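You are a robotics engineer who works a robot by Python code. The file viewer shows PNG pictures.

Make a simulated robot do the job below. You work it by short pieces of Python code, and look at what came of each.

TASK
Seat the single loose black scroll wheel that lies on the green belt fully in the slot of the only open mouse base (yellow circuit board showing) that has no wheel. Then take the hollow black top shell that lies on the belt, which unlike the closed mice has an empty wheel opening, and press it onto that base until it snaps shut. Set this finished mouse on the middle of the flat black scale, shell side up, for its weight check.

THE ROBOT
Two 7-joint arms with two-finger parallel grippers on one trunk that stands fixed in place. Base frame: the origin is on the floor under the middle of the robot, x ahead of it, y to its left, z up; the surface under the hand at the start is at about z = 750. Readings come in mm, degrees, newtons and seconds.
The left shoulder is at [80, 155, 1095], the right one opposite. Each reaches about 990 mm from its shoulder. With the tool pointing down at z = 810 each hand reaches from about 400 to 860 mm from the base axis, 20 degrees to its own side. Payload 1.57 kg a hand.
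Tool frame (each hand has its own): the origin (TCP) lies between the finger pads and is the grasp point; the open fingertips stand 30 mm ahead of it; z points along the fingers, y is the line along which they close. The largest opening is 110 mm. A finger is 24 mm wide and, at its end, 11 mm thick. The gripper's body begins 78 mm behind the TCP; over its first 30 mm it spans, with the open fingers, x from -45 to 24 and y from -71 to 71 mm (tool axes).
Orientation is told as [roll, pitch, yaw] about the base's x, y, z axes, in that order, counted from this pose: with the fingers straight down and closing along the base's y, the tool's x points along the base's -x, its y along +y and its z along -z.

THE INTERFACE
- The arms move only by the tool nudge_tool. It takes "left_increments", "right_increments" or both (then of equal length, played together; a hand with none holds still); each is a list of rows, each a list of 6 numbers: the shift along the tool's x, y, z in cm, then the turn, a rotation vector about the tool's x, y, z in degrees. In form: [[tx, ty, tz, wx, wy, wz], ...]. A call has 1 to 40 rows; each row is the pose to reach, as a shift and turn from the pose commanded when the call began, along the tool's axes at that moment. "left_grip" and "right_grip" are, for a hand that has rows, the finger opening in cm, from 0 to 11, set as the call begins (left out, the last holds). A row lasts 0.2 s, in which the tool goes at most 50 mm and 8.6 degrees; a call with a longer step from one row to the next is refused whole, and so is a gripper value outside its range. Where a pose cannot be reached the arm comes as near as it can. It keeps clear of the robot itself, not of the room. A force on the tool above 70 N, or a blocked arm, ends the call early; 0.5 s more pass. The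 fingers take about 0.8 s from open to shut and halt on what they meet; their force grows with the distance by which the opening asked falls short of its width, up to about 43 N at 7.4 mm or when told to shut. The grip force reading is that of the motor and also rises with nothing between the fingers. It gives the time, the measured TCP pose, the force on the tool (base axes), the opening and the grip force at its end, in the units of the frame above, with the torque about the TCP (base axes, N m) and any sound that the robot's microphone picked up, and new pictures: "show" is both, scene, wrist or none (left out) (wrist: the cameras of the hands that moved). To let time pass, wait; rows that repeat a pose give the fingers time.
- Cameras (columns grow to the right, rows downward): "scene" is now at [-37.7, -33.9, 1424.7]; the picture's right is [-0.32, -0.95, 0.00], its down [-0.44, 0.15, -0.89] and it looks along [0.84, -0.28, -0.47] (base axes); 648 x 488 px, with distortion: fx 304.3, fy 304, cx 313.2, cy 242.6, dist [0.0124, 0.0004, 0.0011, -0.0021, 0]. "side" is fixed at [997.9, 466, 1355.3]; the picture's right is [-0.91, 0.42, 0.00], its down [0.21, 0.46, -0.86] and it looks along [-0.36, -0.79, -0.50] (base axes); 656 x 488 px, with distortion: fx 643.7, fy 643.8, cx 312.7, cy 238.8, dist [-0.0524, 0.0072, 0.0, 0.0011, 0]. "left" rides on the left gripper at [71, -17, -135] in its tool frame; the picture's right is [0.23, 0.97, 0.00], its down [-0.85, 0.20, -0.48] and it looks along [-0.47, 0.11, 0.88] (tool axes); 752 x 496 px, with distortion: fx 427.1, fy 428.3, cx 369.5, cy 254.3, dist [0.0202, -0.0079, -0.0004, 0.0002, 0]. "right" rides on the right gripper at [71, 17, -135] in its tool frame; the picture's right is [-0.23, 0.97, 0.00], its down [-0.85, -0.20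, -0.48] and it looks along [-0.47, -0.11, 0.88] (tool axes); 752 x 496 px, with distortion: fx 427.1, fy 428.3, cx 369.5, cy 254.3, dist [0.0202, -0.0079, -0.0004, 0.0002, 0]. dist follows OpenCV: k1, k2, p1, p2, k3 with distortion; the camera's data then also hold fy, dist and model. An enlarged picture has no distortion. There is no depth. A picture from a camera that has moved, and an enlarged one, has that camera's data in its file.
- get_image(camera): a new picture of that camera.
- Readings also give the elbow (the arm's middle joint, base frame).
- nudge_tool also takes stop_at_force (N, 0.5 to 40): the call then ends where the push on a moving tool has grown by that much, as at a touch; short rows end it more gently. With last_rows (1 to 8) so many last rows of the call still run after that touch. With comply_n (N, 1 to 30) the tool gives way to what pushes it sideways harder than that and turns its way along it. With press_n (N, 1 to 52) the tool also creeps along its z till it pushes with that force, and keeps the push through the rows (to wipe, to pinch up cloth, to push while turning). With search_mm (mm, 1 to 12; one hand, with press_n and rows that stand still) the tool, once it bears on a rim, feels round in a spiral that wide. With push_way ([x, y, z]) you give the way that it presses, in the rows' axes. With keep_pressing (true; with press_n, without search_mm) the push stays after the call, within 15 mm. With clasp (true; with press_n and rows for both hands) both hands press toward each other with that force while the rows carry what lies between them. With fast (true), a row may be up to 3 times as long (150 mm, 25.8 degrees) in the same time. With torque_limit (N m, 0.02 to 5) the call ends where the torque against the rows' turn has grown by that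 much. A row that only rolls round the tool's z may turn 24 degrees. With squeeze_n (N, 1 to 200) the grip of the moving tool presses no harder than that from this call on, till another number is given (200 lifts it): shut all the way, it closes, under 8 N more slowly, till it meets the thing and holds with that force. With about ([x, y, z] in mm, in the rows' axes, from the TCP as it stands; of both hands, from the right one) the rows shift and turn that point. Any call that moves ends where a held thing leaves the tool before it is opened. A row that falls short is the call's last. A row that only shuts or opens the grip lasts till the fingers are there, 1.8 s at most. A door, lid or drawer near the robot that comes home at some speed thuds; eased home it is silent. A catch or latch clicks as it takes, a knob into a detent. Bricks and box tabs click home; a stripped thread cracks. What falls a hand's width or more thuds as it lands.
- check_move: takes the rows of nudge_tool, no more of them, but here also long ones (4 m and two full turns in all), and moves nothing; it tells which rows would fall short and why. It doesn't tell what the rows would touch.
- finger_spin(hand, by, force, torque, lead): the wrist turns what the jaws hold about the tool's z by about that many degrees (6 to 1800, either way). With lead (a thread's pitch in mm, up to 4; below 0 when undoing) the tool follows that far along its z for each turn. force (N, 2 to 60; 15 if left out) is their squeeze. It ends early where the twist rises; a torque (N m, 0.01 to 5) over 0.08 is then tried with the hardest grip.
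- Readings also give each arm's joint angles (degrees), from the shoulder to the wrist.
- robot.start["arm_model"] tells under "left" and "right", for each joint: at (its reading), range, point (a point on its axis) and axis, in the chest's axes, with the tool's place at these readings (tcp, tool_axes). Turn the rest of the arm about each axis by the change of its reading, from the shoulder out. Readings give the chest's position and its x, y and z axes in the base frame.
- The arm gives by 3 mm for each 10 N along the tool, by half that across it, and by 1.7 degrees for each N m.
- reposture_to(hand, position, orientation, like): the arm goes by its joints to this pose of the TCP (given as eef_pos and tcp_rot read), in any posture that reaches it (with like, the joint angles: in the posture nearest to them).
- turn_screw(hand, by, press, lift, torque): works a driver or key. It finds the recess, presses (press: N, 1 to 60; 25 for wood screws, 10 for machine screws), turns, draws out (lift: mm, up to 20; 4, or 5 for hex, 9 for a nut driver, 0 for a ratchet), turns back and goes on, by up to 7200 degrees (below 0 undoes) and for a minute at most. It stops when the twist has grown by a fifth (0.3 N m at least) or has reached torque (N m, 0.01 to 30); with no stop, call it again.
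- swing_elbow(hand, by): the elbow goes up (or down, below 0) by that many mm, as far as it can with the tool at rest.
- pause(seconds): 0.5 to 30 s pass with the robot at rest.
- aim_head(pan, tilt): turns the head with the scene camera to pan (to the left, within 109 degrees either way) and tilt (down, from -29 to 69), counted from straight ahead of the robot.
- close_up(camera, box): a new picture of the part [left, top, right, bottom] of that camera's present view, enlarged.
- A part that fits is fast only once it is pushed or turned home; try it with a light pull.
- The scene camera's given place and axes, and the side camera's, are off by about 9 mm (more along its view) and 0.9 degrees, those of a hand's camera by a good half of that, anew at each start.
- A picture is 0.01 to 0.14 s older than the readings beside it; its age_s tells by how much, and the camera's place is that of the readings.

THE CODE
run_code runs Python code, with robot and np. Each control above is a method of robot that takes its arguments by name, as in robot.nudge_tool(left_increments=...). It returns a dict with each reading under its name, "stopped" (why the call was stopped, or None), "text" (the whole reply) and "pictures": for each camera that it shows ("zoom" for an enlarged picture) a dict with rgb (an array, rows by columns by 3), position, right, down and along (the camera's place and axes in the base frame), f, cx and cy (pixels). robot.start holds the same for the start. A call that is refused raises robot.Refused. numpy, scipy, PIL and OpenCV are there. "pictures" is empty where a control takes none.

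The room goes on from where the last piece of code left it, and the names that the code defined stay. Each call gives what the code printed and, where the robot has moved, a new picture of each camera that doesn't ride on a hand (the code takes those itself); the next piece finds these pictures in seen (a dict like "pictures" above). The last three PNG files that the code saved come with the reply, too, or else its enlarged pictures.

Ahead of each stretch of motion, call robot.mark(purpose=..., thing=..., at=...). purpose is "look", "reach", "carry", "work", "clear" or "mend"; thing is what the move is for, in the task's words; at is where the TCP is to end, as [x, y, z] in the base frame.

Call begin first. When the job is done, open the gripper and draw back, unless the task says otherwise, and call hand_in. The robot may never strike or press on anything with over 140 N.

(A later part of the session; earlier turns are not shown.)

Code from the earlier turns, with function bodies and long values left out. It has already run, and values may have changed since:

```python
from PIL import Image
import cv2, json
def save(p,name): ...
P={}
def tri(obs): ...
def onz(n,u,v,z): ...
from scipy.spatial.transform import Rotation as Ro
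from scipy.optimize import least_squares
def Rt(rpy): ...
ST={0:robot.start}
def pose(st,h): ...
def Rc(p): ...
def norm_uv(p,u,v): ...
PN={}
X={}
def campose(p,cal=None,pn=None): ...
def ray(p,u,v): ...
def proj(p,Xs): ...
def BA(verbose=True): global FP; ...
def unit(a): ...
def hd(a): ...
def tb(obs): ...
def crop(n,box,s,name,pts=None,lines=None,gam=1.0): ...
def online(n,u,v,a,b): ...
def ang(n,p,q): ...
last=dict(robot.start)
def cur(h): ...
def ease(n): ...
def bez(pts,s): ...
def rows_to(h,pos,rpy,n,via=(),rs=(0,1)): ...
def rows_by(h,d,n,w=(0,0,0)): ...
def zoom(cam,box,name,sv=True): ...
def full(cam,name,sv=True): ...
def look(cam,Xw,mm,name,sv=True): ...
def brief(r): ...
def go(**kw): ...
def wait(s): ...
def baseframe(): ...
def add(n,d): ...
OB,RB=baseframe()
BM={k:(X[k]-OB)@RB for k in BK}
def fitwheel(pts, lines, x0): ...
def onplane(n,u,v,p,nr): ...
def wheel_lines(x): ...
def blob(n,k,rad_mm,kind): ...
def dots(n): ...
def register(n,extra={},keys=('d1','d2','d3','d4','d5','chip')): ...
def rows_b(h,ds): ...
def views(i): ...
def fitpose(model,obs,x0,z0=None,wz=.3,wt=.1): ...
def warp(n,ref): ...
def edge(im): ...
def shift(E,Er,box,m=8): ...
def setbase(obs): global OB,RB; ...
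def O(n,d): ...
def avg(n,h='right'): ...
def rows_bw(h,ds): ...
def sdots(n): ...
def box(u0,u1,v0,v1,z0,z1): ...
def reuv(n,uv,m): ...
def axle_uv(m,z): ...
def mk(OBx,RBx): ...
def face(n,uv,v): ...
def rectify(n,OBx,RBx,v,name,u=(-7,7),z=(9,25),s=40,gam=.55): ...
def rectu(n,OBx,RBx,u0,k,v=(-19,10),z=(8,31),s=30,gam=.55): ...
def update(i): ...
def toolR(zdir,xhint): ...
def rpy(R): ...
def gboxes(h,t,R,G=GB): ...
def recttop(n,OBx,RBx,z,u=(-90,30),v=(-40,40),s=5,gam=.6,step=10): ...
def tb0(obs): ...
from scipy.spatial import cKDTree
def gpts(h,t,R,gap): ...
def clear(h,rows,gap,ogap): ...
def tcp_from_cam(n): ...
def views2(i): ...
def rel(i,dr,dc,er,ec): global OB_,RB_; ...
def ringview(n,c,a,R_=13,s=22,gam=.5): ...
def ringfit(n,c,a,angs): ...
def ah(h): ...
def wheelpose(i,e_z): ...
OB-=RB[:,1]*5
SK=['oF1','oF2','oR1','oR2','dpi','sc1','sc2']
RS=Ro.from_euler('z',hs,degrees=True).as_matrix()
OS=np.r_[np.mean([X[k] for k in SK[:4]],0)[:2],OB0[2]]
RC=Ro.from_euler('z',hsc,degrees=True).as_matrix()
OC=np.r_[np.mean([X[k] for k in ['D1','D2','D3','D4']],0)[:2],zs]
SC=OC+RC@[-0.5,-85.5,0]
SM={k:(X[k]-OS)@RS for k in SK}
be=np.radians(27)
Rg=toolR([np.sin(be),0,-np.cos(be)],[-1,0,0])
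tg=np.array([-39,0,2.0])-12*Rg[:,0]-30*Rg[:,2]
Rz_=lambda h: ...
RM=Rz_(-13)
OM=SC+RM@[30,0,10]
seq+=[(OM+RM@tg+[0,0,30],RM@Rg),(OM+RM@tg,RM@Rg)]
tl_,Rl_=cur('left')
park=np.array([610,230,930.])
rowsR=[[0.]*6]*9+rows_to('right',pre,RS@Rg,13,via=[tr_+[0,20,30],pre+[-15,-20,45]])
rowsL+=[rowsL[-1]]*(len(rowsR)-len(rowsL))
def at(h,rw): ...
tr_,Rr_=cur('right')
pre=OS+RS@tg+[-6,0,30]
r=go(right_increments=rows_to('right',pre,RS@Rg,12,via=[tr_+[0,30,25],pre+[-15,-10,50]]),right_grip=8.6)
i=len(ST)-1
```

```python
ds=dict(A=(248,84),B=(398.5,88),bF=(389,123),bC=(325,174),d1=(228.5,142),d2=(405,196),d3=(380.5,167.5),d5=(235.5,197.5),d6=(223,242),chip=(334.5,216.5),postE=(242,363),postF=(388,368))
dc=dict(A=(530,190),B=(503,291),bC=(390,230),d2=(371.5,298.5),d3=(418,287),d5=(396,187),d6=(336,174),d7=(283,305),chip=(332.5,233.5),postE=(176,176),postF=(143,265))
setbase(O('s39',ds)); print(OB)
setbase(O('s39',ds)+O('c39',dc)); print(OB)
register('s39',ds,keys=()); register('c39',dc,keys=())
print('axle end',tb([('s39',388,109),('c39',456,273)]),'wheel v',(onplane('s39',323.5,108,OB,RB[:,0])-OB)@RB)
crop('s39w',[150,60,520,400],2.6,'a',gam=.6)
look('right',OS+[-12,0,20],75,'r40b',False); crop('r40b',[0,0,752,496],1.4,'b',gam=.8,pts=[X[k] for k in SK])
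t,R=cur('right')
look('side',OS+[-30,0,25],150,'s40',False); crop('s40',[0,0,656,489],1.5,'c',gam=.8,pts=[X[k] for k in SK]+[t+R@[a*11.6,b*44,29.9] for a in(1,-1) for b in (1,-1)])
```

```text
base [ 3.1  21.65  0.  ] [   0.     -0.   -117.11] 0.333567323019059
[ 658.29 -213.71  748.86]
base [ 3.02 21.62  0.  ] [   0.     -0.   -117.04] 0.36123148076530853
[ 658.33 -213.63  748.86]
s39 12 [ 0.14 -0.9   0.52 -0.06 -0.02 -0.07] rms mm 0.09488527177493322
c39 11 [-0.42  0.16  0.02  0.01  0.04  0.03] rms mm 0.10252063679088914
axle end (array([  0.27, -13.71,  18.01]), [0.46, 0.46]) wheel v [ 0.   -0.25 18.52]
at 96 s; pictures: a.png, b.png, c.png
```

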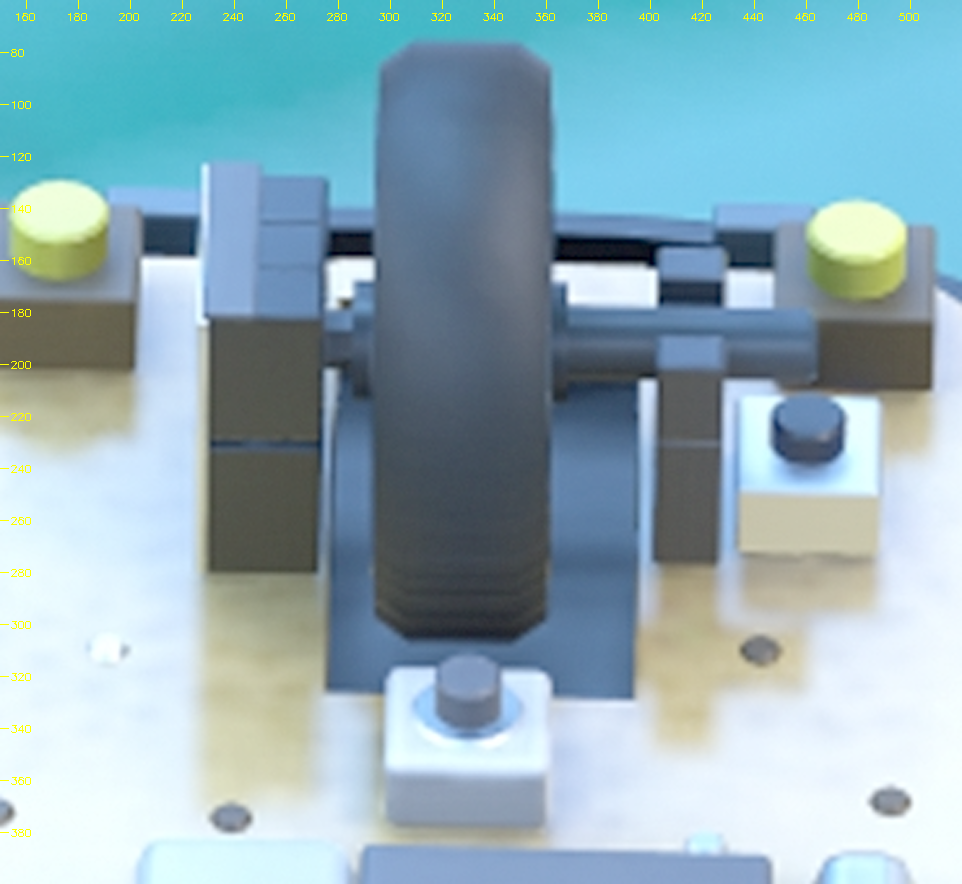

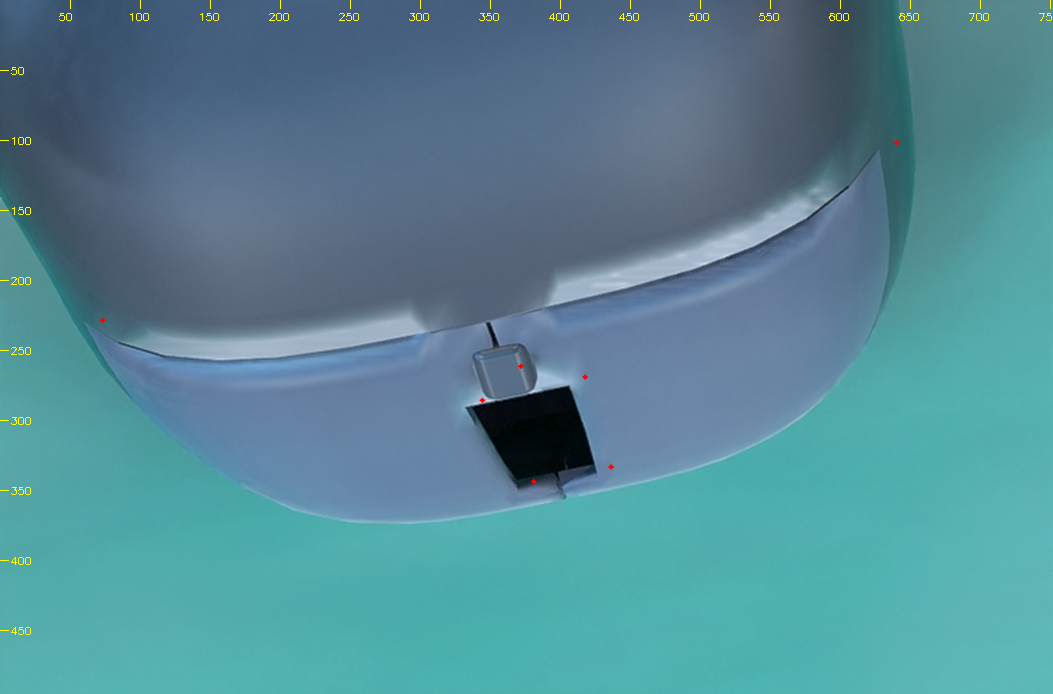

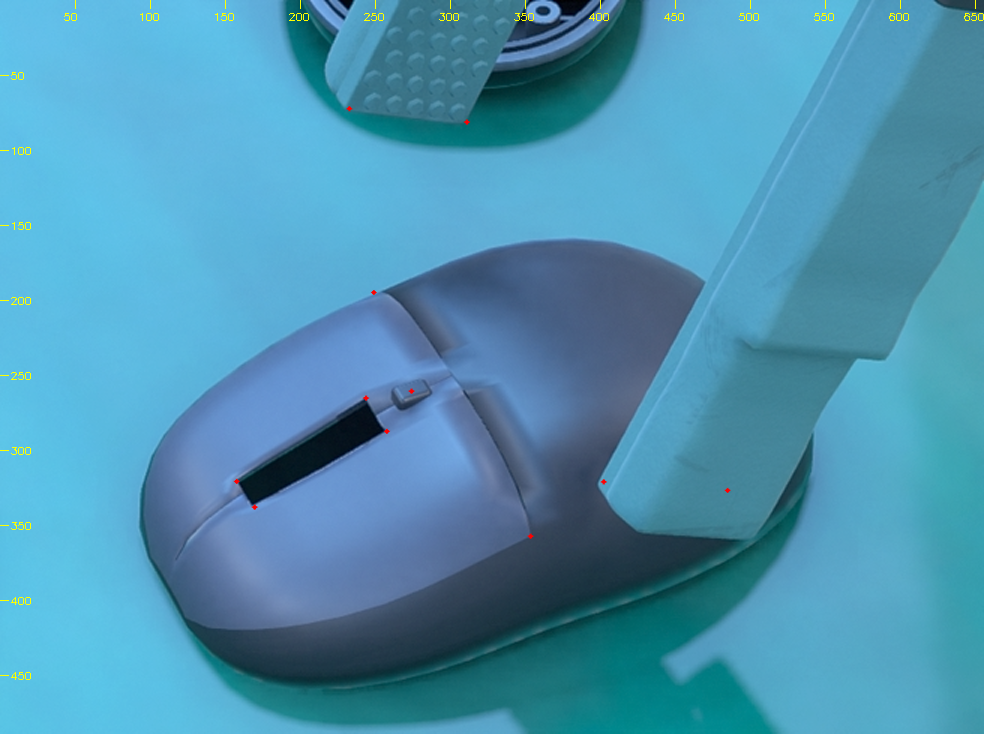

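```python
def regw(n,pts,sig=(1,1,1,.05,.05,.2)):
    p=P[n]; key=(p['cam'],p['st'])
    def f(e):
        o,R=campose(p,None,{key:e}); r=[]
        for Xw,uv in pts:
            q=(Xw-o)@R; r+=list((q[:2]-norm_uv(p,*uv)*q[2])/.15)
        return np.r_[r,e/np.array(sig)]
    s=least_squares(f,np.zeros(6)); PN[key]=s.x; print(n,s.x,'rms',np.sqrt((s.fun[:-6]**2).mean())*.15)
regw('r40b',[(X[k],uv) for k,uv in dict(sc1=(61,231),sc2=(629,106),dpi=(360.5,264),oR1=(333,290),oR2=(407,275),oF1=(370,349),oF2=(426,338)).items()])
tc,Rc_=tcp_from_cam('r40b'); t,R=cur('right'); print((tc-OS)@RS,(t-OS)@RS,tg)
d=OS+RS@tg-(0.7*tc+0.3*t)+[0,0,0.3]; print(d)
r=go(right_increments=rows_by('right',d,7,w=(-.2,0,0)),stop_at_force=6)
i=len(ST)-1; print(i); t,R=cur('right'); print((t-OS)@RS)
look('right',OS+[-30,0,12],150,f'r{i}'); look('right',OS+[-12,0,20],75,f'r{i}b',False); crop(f'r{i}b',[0,0,752,496],1.4,'b',gam=.8,pts=[X[k] for k in SK])
look('side',OS+[-30,0,15],150,f's{i}',False); crop(f's{i}',[0,0,656,489],1.5,'c',gam=.8,pts=[X[k] for k in SK]+[t+R@[a*11.6,b*44,29.9] for a in(1,-1) for b in (1,-1)])
```

```text
r40b [ 1.08 -0.41  0.47  0.02  0.01 -0.11] rms 0.08288648747403823
[-49.29   1.46  65.27] [-49.91   1.27  65.64] [-41.93   0.    34.18]
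[  7.54  -1.44 -30.9 ]
time: 97.5
left_eef_pos: [609.5, 230.4, 927.3]
left_tcp_rot: [-0.4, 5.2, 35.0]
left_ft_force: [0.5, -0.3, -0.3]
left_torque: [0.02, 0.0, 0.04]
left_finger_gap: 85.9
left_grasp_force: 0.1
left_joint angles: [1.7, 36.6, -8.9, 95.6, -1.4, 51.1, 27.3]
right_eef_pos: [717.8, -60.7, 784.3]
right_tcp_rot: [0.3, -26.9, -0.4]
right_ft_force: [1.1, 1.0, 0.1]
right_torque: [-0.03, 0.02, 0.04]
right_finger_gap: 86.4
right_grasp_force: 0.2
right_joint angles: [-21.1, 57.0, -17.4, 99.0, -8.5, 0.6, 21.3]
right joints allow a turn about the tool's z of: [320.0, -260.0]
41
[-42.2   -0.5   35.44]
at 97 s; pictures: scene, side, r41.png, b.png, c.png
```

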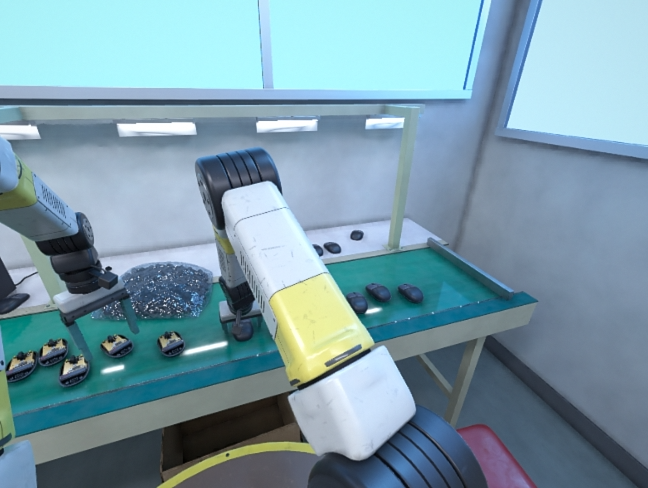

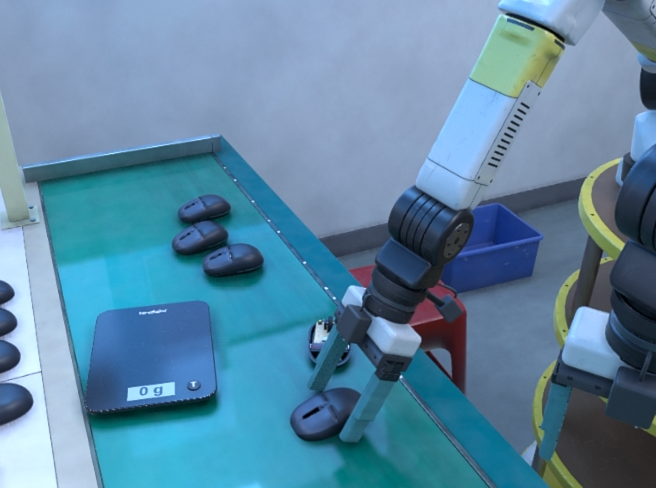

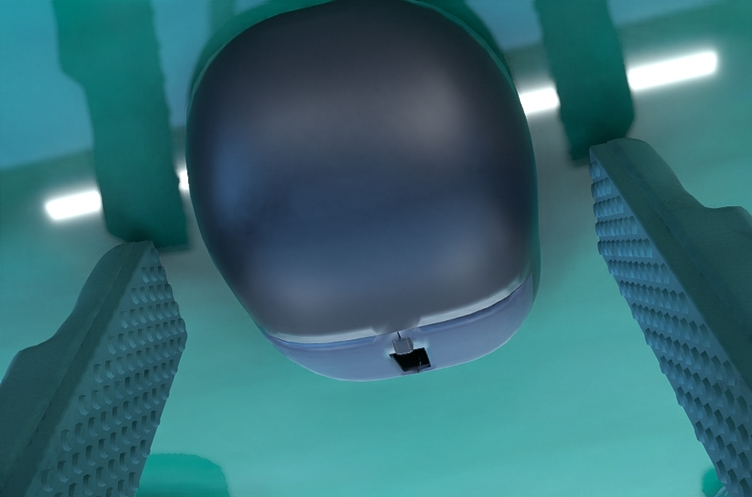

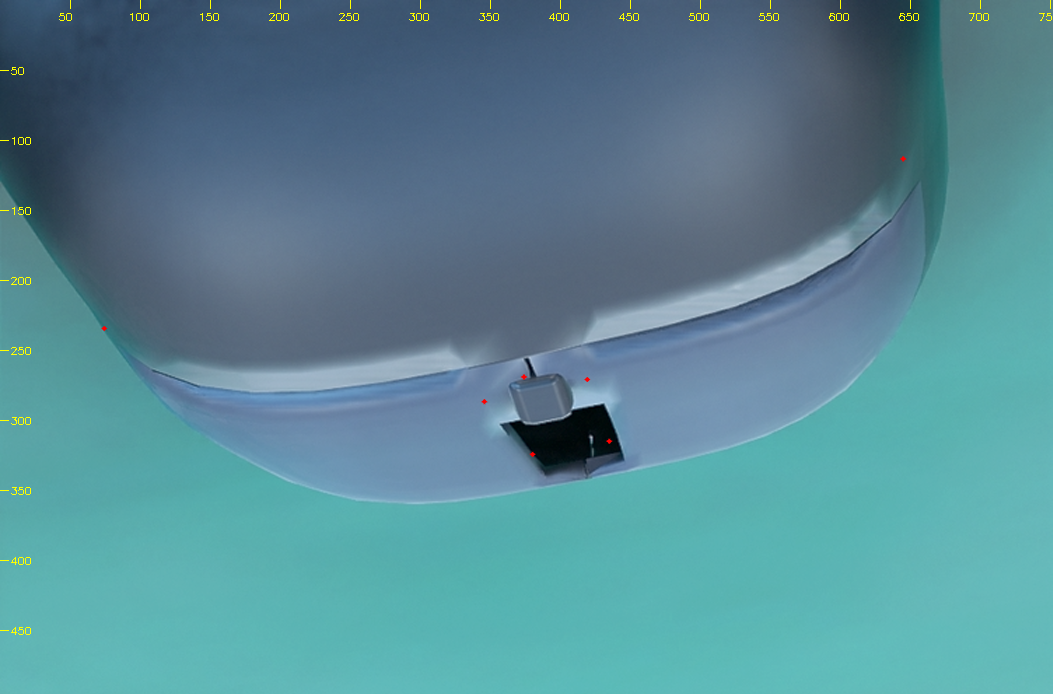

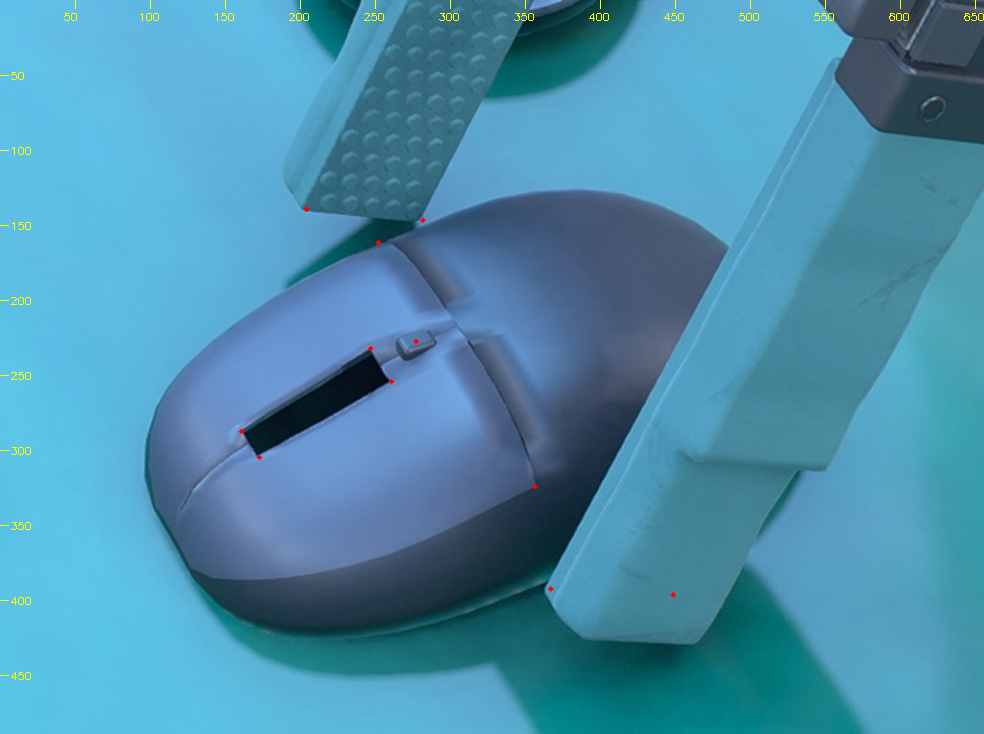

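```python
regw('r41b',[(X[k],uv) for k,uv in dict(sc1=(88,250),sc2=(658,129),dpi=(386,284),oR1=(357,303),oR2=(432,288),oF1=(391,340),oF2=(446,330)).items()])
tc,Rc_=tcp_from_cam('r41b'); print((tc-OS)@RS,(tri([('r41',151,240),('s41',279,148)])[0]-OS)@RS)
r=go(right_increments=rows_by('right',[0,0.3,-0.9],1)*8,right_grip=0,squeeze_n=30)
i=len(ST)-1; print(i); t,R=cur('right'); print((t-OS)@RS)
look('right',OS+[-34,0,10],160,f'r{i}'); look('right',OS+[-12,0,20],75,f'r{i}b',False); crop(f'r{i}b',[0,0,752,496],1.4,'b',gam=.8,pts=[X[k] for k in SK])
look('side',OS+[-30,0,15],150,f's{i}',False); crop(f's{i}',[0,0,656,489],1.5,'c',gam=.8,pts=[X[k] for k in SK])
```

```text
r41b [-1.21 -1.52  0.07  0.03 -0.01 -0.02] rms 0.08970934218187031
[-42.54  -0.84  35.23] [-38.75 -45.37   2.29]
time: 100.0
left_eef_pos: [609.6, 230.4, 927.3]
left_tcp_rot: [-0.4, 5.2, 35.0]
left_ft_force: [0.2, 0.0, -0.4]
left_mean force: [-0.03, 0.11, -0.08]
left_torque: [0.0, 0.02, 0.0]
left_finger_gap: 85.9
left_grasp_force: 0.1
left_joint angles: [1.7, 36.6, -8.9, 95.6, -1.4, 51.1, 27.3]
right_eef_pos: [717.1, -61.5, 782.5]
right_tcp_rot: [-0.1, -26.8, -0.3]
right_ft_force: [-0.5, 0.7, -0.1]
right_mean force: [-0.01, -0.04, 0.03]
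right_torque: [0.01, 0.01, -0.03]
right_finger_gap: 63.0
right_grasp_force: 25.6
right_joint angles: [-21.4, 57.2, -17.8, 98.9, -8.4, 0.6, 21.5]
right joints allow a turn about the tool's z of: [240.0, -260.0]
42
[-42.9   -1.3   33.64]
at 100 s; pictures: scene, side, r42.png, b.png, c.png
```

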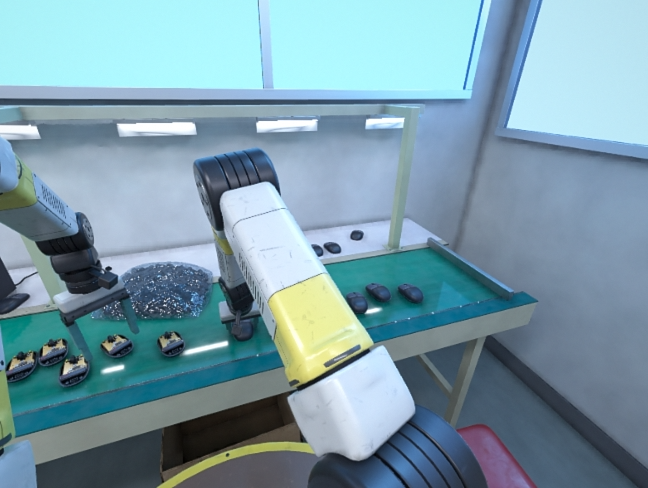

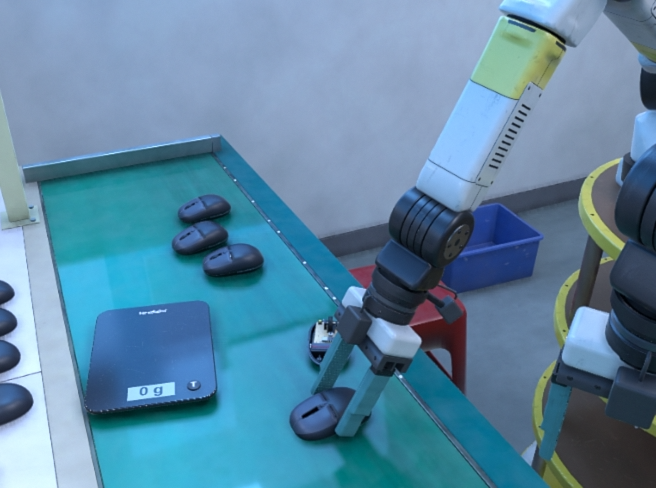

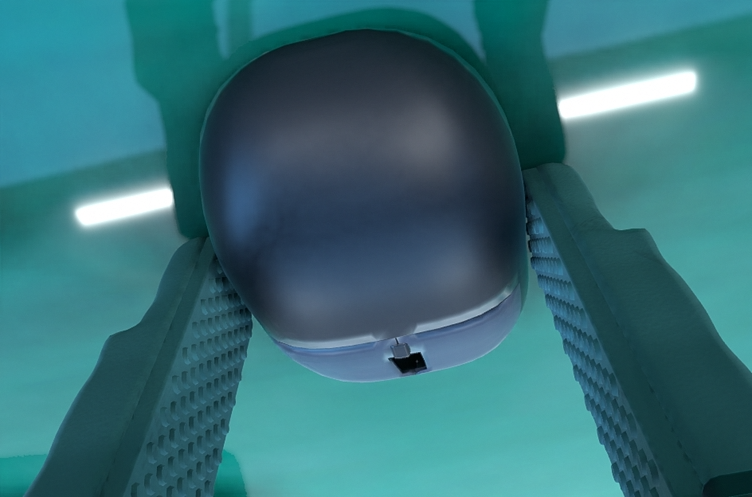

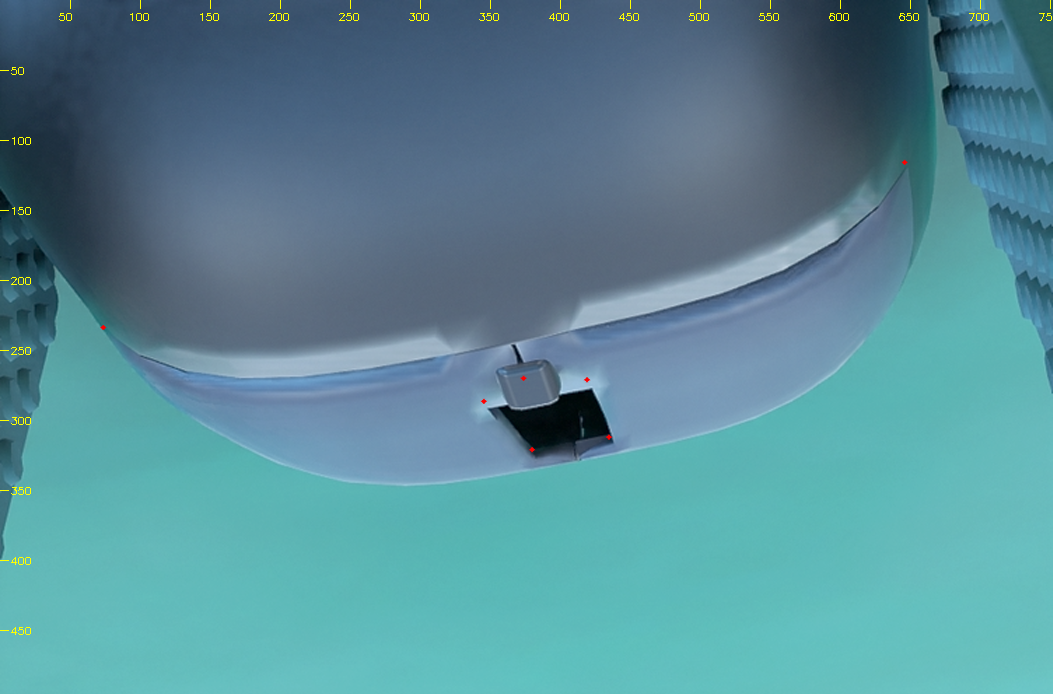

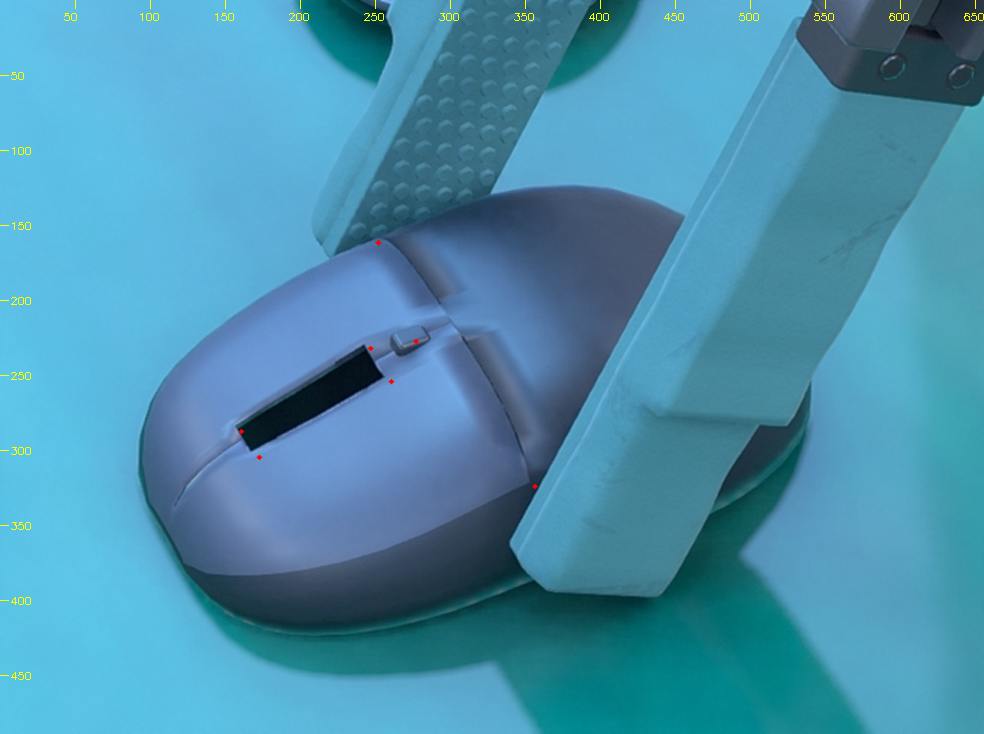

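```python
tgs=np.array([-43.7,-0.1,33.9]); t,R=cur('right'); Rgs=RS.T@R
tgt=OB+RB@tgs+[0,0,27]
rows=rows_to('right',tgt,RB@Rgs,27,via=[t+[0,0,75],tgt+[0,0,45],tgt+[0,0,25]],rs=(.05,.88))
print(robot.check_move(right_increments=rows)['text'])
# clearance of the shell's lower edge to the wheel
th=np.linspace(0,2*np.pi,90); rim=np.stack([-30+53*np.sign(np.cos(th))*abs(np.cos(th))**.75,32*np.sign(np.sin(th))*abs(np.sin(th))**.75,0*th],1)
cl=[]
for rw in rows:
    t_,R_=at('right',rw); Rs=R_@Rgs.T; q=(t_+(rim-tgs)@Rs.T-OB)@RB; cl.append((round(np.linalg.norm(q-[0,0,18.3],axis=1).min()-12),round(q[:,2].min())))
print(cl)
assert min(c[0] for c in cl)>8
robot.mark(purpose='carry',thing='top shell onto the mouse base',at=[float(v) for v in (OB+RB@tgs+[0,0,10.5]).round(1)])
r=go(right_increments=rows)
i=len(ST)-1; print(i)
def views3(i,z=18):
    c=OB+RB@[-30,0,z]
    look('right',c+RB@[-20,0,0],170,f'r{i}',False); look('side',c+RB@[-5,0,0],150,f's{i}',False); look('scene',c,140,f'c{i}',False)
    crop(f'r{i}',[100,0,652,496],1.8,'r',gam=.65); crop(f's{i}',[80,0,576,489],1.8,'s',gam=.65); crop(f'c{i}',[0,0,648,488],1.6,'c',gam=.65)
views3(i,26)
```

```text
every row is in reach
[(119, 1), (119, 4), (118, 9), (116, 16), (114, 23), (111, 31), (105, 38), (98, 44), (89, 50), (78, 55), (67, 58), (56, 60), (46, 60), (37, 60), (31, 58), (26, 56), (23, 53), (21, 50), (20, 46), (20, 43), (18, 39), (17, 36), (15, 33), (14, 30), (13, 29), (13, 27), (13, 27)]
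time: 106.3
left_eef_pos: [609.6, 230.5, 927.3]
left_tcp_rot: [-0.4, 5.2, 35.0]
left_ft_force: [-0.4, -0.4, 0.2]
left_torque: [-0.01, 0.0, -0.02]
left_finger_gap: 85.9
left_grasp_force: 0.0
left_joint angles: [1.7, 36.6, -8.9, 95.6, -1.4, 51.1, 27.3]
right_eef_pos: [679.8, -174.3, 810.4]
right_tcp_rot: [0.1, -27.0, -116.9]
right_ft_force: [0.6, 0.3, 0.5]
right_torque: [0.04, 0.0, -0.03]
right_finger_gap: 63.0
right_grasp_force: 25.1
right_joint angles: [-33.3, 79.2, -58.4, 69.3, 27.9, 65.9, 106.7]
right joints allow a turn about the tool's z of: [80.0, -320.0]
43
at 106 s; pictures: scene, side, r.png, s.png, c.png
```

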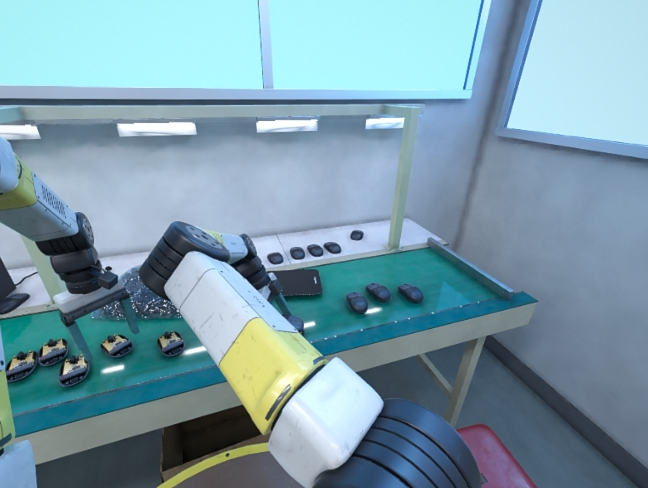

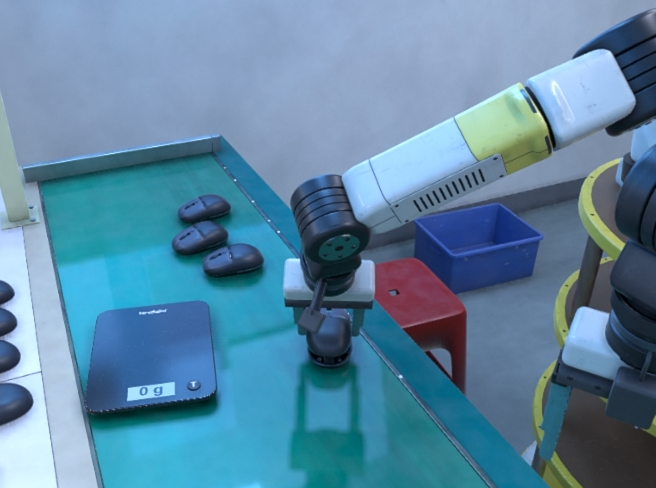

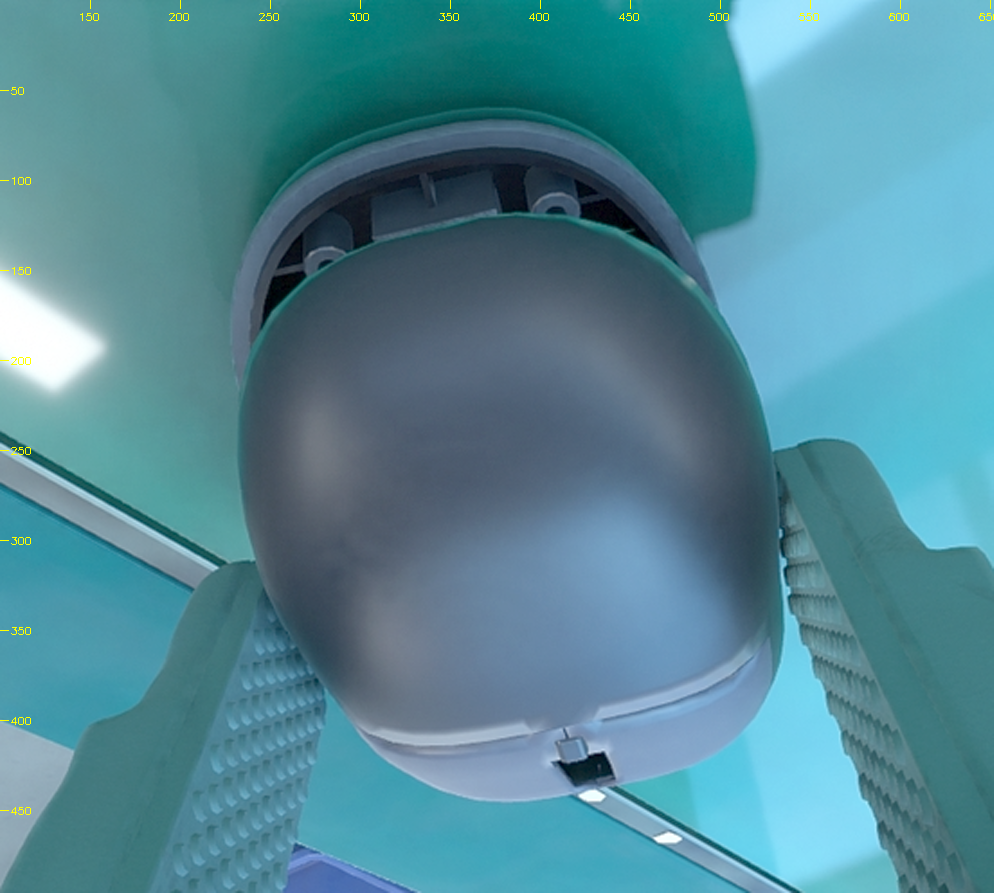

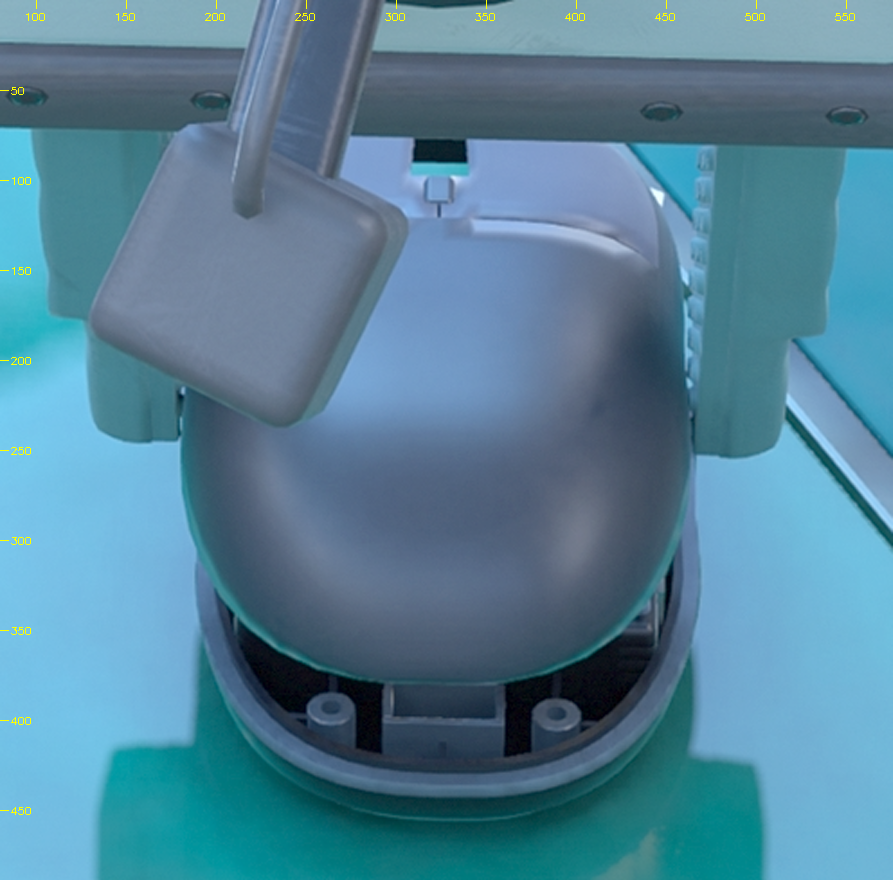

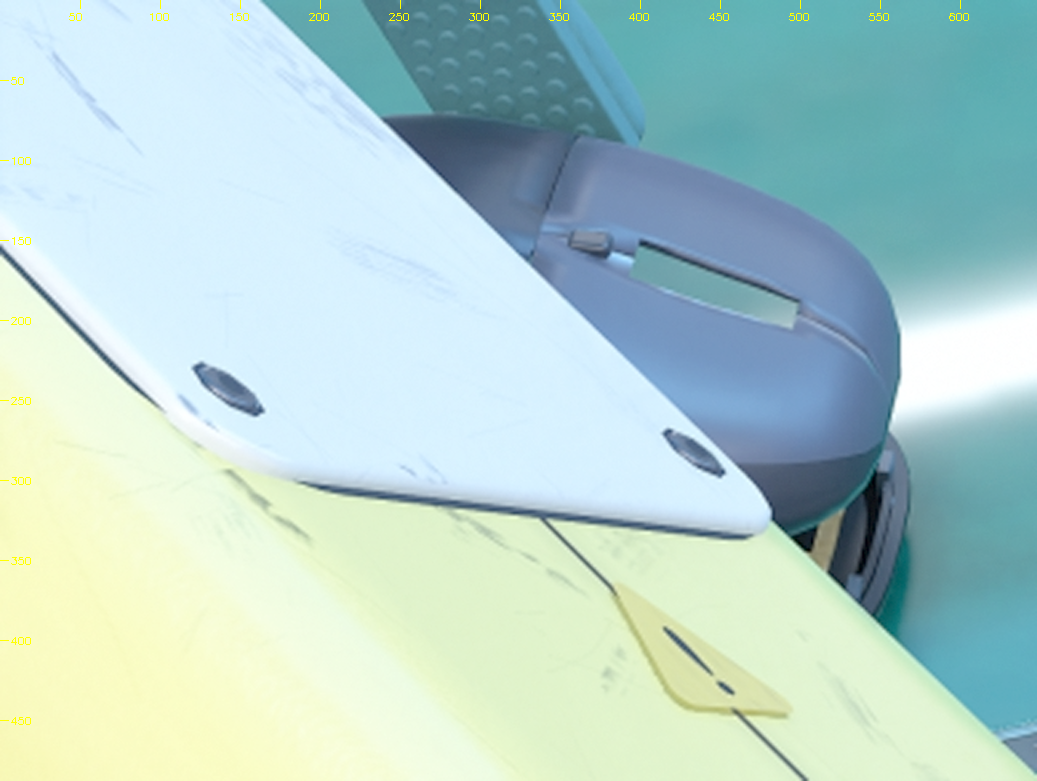

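```python
views3(44,z=30)
print(len(ST), P['r43']['st'], P['r44']['st'])
for n,d in [('s43',dict(postE=(263.5,393.5),postF=(389.5,397))),('r43',dict(postF=(281,146),postE=(409,117)))]:
    for k,uv in d.items(): print(n,k,uv,proj(P[n],OB+RB@BM[k]))
obs=O('s43',dict(dpi=(324,104),oR2=(309,97),oR1=(340,98)))+O('r43',dict(dpi=(418,414),oR1=(407,424),oR2=(437,416),sc2=(528,354)))+O('c43',dict(dpi=(369,149),oR2=(400,149),oR1=(394,173),oF2=(500,186),oF1=(495,206)))
x,e=fitpose(SM,obs,np.r_[OB+[0,0,27],0,0,-117],z0=OB[2]+27,wz=10,wt=3)
print((x[:3]-OB)@RB,x[3:],e)
```

```text
44 43 43
s43 postE (263.5, 393.5) [[264.26 392.48]]
s43 postF (389.5, 397) [[389.4  396.41]]
r43 postF (281, 146) [[288.41 149.36]]
r43 postE (409, 117) [[414.26 121.01]]
[-0.93  1.69 28.07] [   0.46   -2.46 -116.71] 1.3201908867723993
at 106 s; pictures: r.png, s.png, c.png
```

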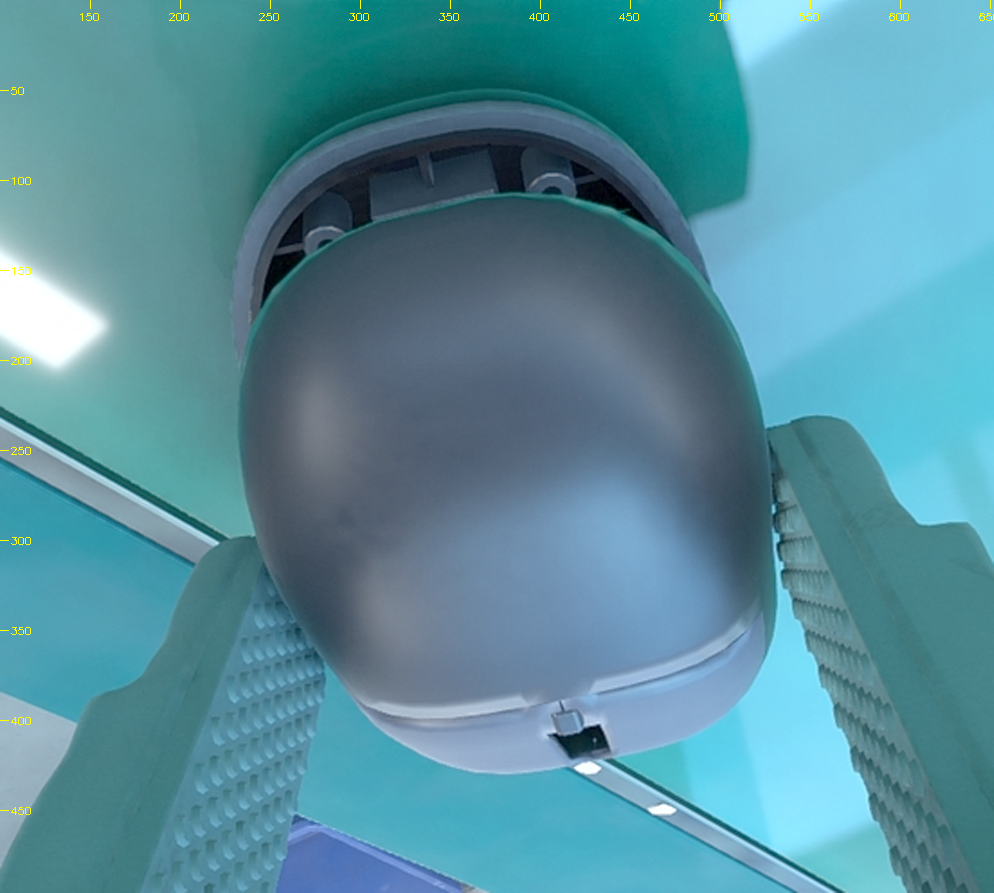

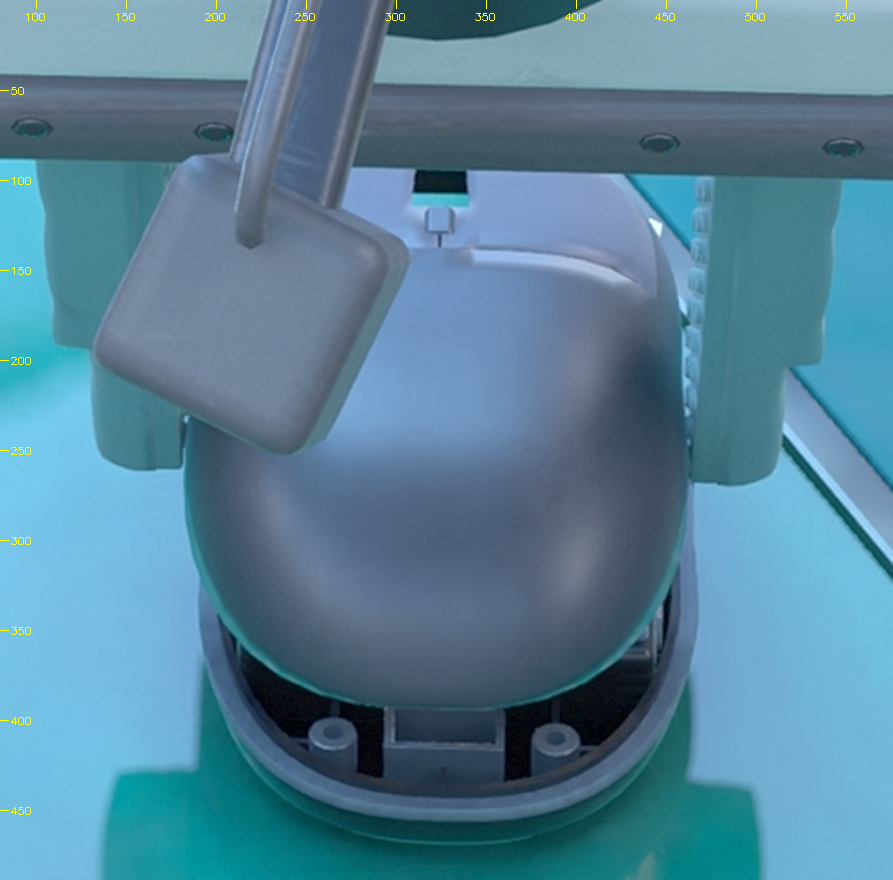

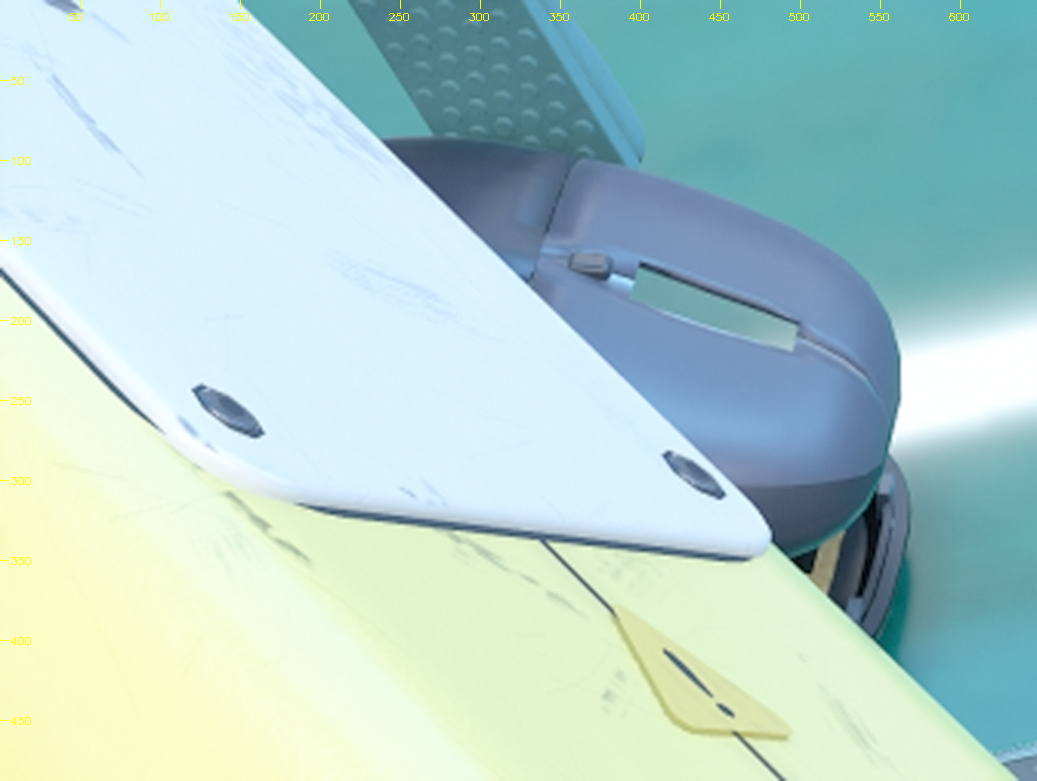

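```python
register('r43',dict(postF=(281,146),postE=(409,117)),keys=())
for wt in (0.2,1,3):
    x,e=fitpose(SM,obs,np.r_[OB+[0,0,27],0,0,-117],z0=OB[2]+27,wz=10,wt=wt)
    print(wt,(x[:3]-OB)@RB,x[3:],e)
t,R=tcp_from_cam('r43'); Rs=R@Rgs.T; print('from tcp',(t-Rs@tgs-OB)@RB, Ro.from_matrix(RB.T@Rs).as_rotvec(degrees=True))
t,R=cur('right'); Rs=R@Rgs.T; print('from reading',(t-Rs@tgs-OB)@RB, Ro.from_matrix(RB.T@Rs).as_rotvec(degrees=True))
t,R=tcp_from_cam('r43'); Rs=R@Rgs.T
for k,uv in dict(dpi=(418,414),oR1=(407,424),oR2=(437,416),sc2=(528,354)).items(): print(k,uv,proj(P['r43'],t+Rs@(SM[k]-tgs)))
print(tb([('s43',324,104),('c43',369,149)]),tb([('s43',324,104),('c43',369,149),('r43',418,414)]))
print(tb([('s43',309,97),('c43',400,149)]),tb([('s43',340,98),('c43',394,173)]))
print(proj(P['c43'],OB+RB@BM['hookE']),proj(P['c43'],OB+RB@(BM['hookE']*[1,-1,1])))
print([k for k in P if k[0]=='r'])
```

```text
r43 2 [ 1.25  0.51  0.83 -0.01  0.01  0.05] rms mm 0.12712378896354104
0.2 [-1.58  2.28 27.95] [   0.08   -0.09 -117.3 ] 1.4798639790160764
1 [-1.35  2.27 28.06] [   0.18   -0.66 -117.49] 1.4643472113366294
3 [-1.24  2.21 28.12] [   0.14   -0.92 -117.64] 1.4594110736167383
from tcp [-0.45  2.14 27.74] [ 0.22 -0.22  0.26]
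from reading [-0.98  1.67 27.79] [ 0.18 -0.2   0.28]
dpi (418, 414) [[416.97 417.07]]
oR1 (407, 424) [[405.49 423.65]]
oR2 (437, 416) [[435.23 417.45]]
sc2 (528, 354) [[526.8  354.93]]
(array([-18.73,   1.88,  52.99]), [0.18, 0.18]) (array([-18.71,   2.08,  52.88]), [0.23, 0.26, 0.24])
(array([-12.81,   5.51,  50.6 ]), [0.08, 0.08]) (array([-12.55,  -1.7 ,  50.26]), [0.14, 0.14])
[[551.96 288.34]] [[532.12 365.56]]
['right0', 'rw', 'rb', 'rslot', 'rf1', 'rf2', 'rm', 'rw1', 'r1', 'rw2', 'rw3', 'rw4', 'rb5', 'rc5', 'r6', 'r7', 'r8', 'r9', 'rz', 'r10', 'r10f', 'r11', 'r12', 'r13', 'r14', 'r16', 'r17', 'r18', 'r19', 'r20', 'r21', 'r21b', 'r22', 'r22b', 'r23', 'r23b', 'r24', 'r24b', 'r25', 'r25b', 'r25c', 'r26', 'r26b', 'r26c', 'r27', 'r27b', 'r28', 'r28b', 'r30', 'r30b', 'r31', 'r31b', 'r32', 'r32b', 'r33', 'r33b', 'r34', 'r34b', 'r35', 'r35b', 'r36', 'r36b', 'r38', 'r39', 'r40', 'r40b', 'r41', 'r41b', 'r42', 'r42b', 'r43', 'r44']
at 106 s; pictures: none, as the robot has not moved
```

```python
def rectb(n,z,ur=(-95,35),vr=(-42,42),s=8,gam=.6):
    us=np.arange(ur[0],ur[1],1/s); vs=np.arange(vr[1],vr[0],-1/s)
    U,V=np.meshgrid(us,vs); X=OB+np.stack([U,V,np.full_like(U,z)],-1).reshape(-1,3)@RB.T
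    q=proj(P[n],X).reshape(*U.shape,2).astype(np.float32)
    im=cv2.remap(np.asarray(P[n]['rgb']).astype(np.uint8),q[...,0],q[...,1],cv2.INTER_CUBIC)
    im=(255*(im/255.)**gam).astype(np.uint8)
    for u in range(int(np.ceil(ur[0]/10))*10,int(ur[1]),10):
        for v in range(int(np.ceil(vr[0]/10))*10,int(vr[1])+1,10):
            cv2.drawMarker(im,(int(round((u-ur[0])*s)),int(round((vr[1]-v)*s))),(255,0,0),0,5,1)
        cv2.putText(im,str(u),(int((u-ur[0])*s)-12,12),0,.4,(255,255,0),1)
    return im
a=np.hstack([rectb('r44',10,(-92,-40),s=10),rectb('r44',28,(-92,-40),s=10)]); Image.fromarray(a).save('a.png')
a=np.hstack([rectb('s44',10,(-92,-40),s=10),rectb('s44',28,(-92,-40),s=10)]); Image.fromarray(a).save('b.png')
a=np.hstack([rectb('c44',10,(-15,37),s=10),rectb('c44',28,(-15,37),s=10)]); Image.fromarray(a).save('c.png')
for n in ['r44','s44','c44']: print(n,(campose(P[n])[0]-OB)@RB)
```

```text
r44 [-171.58   16.53  142.49]
s44 [-763.56   -7.65  606.6 ]
c44 [ 150.8  -692.57  671.12]
at 106 s; pictures: a.png, b.png, c.png
```

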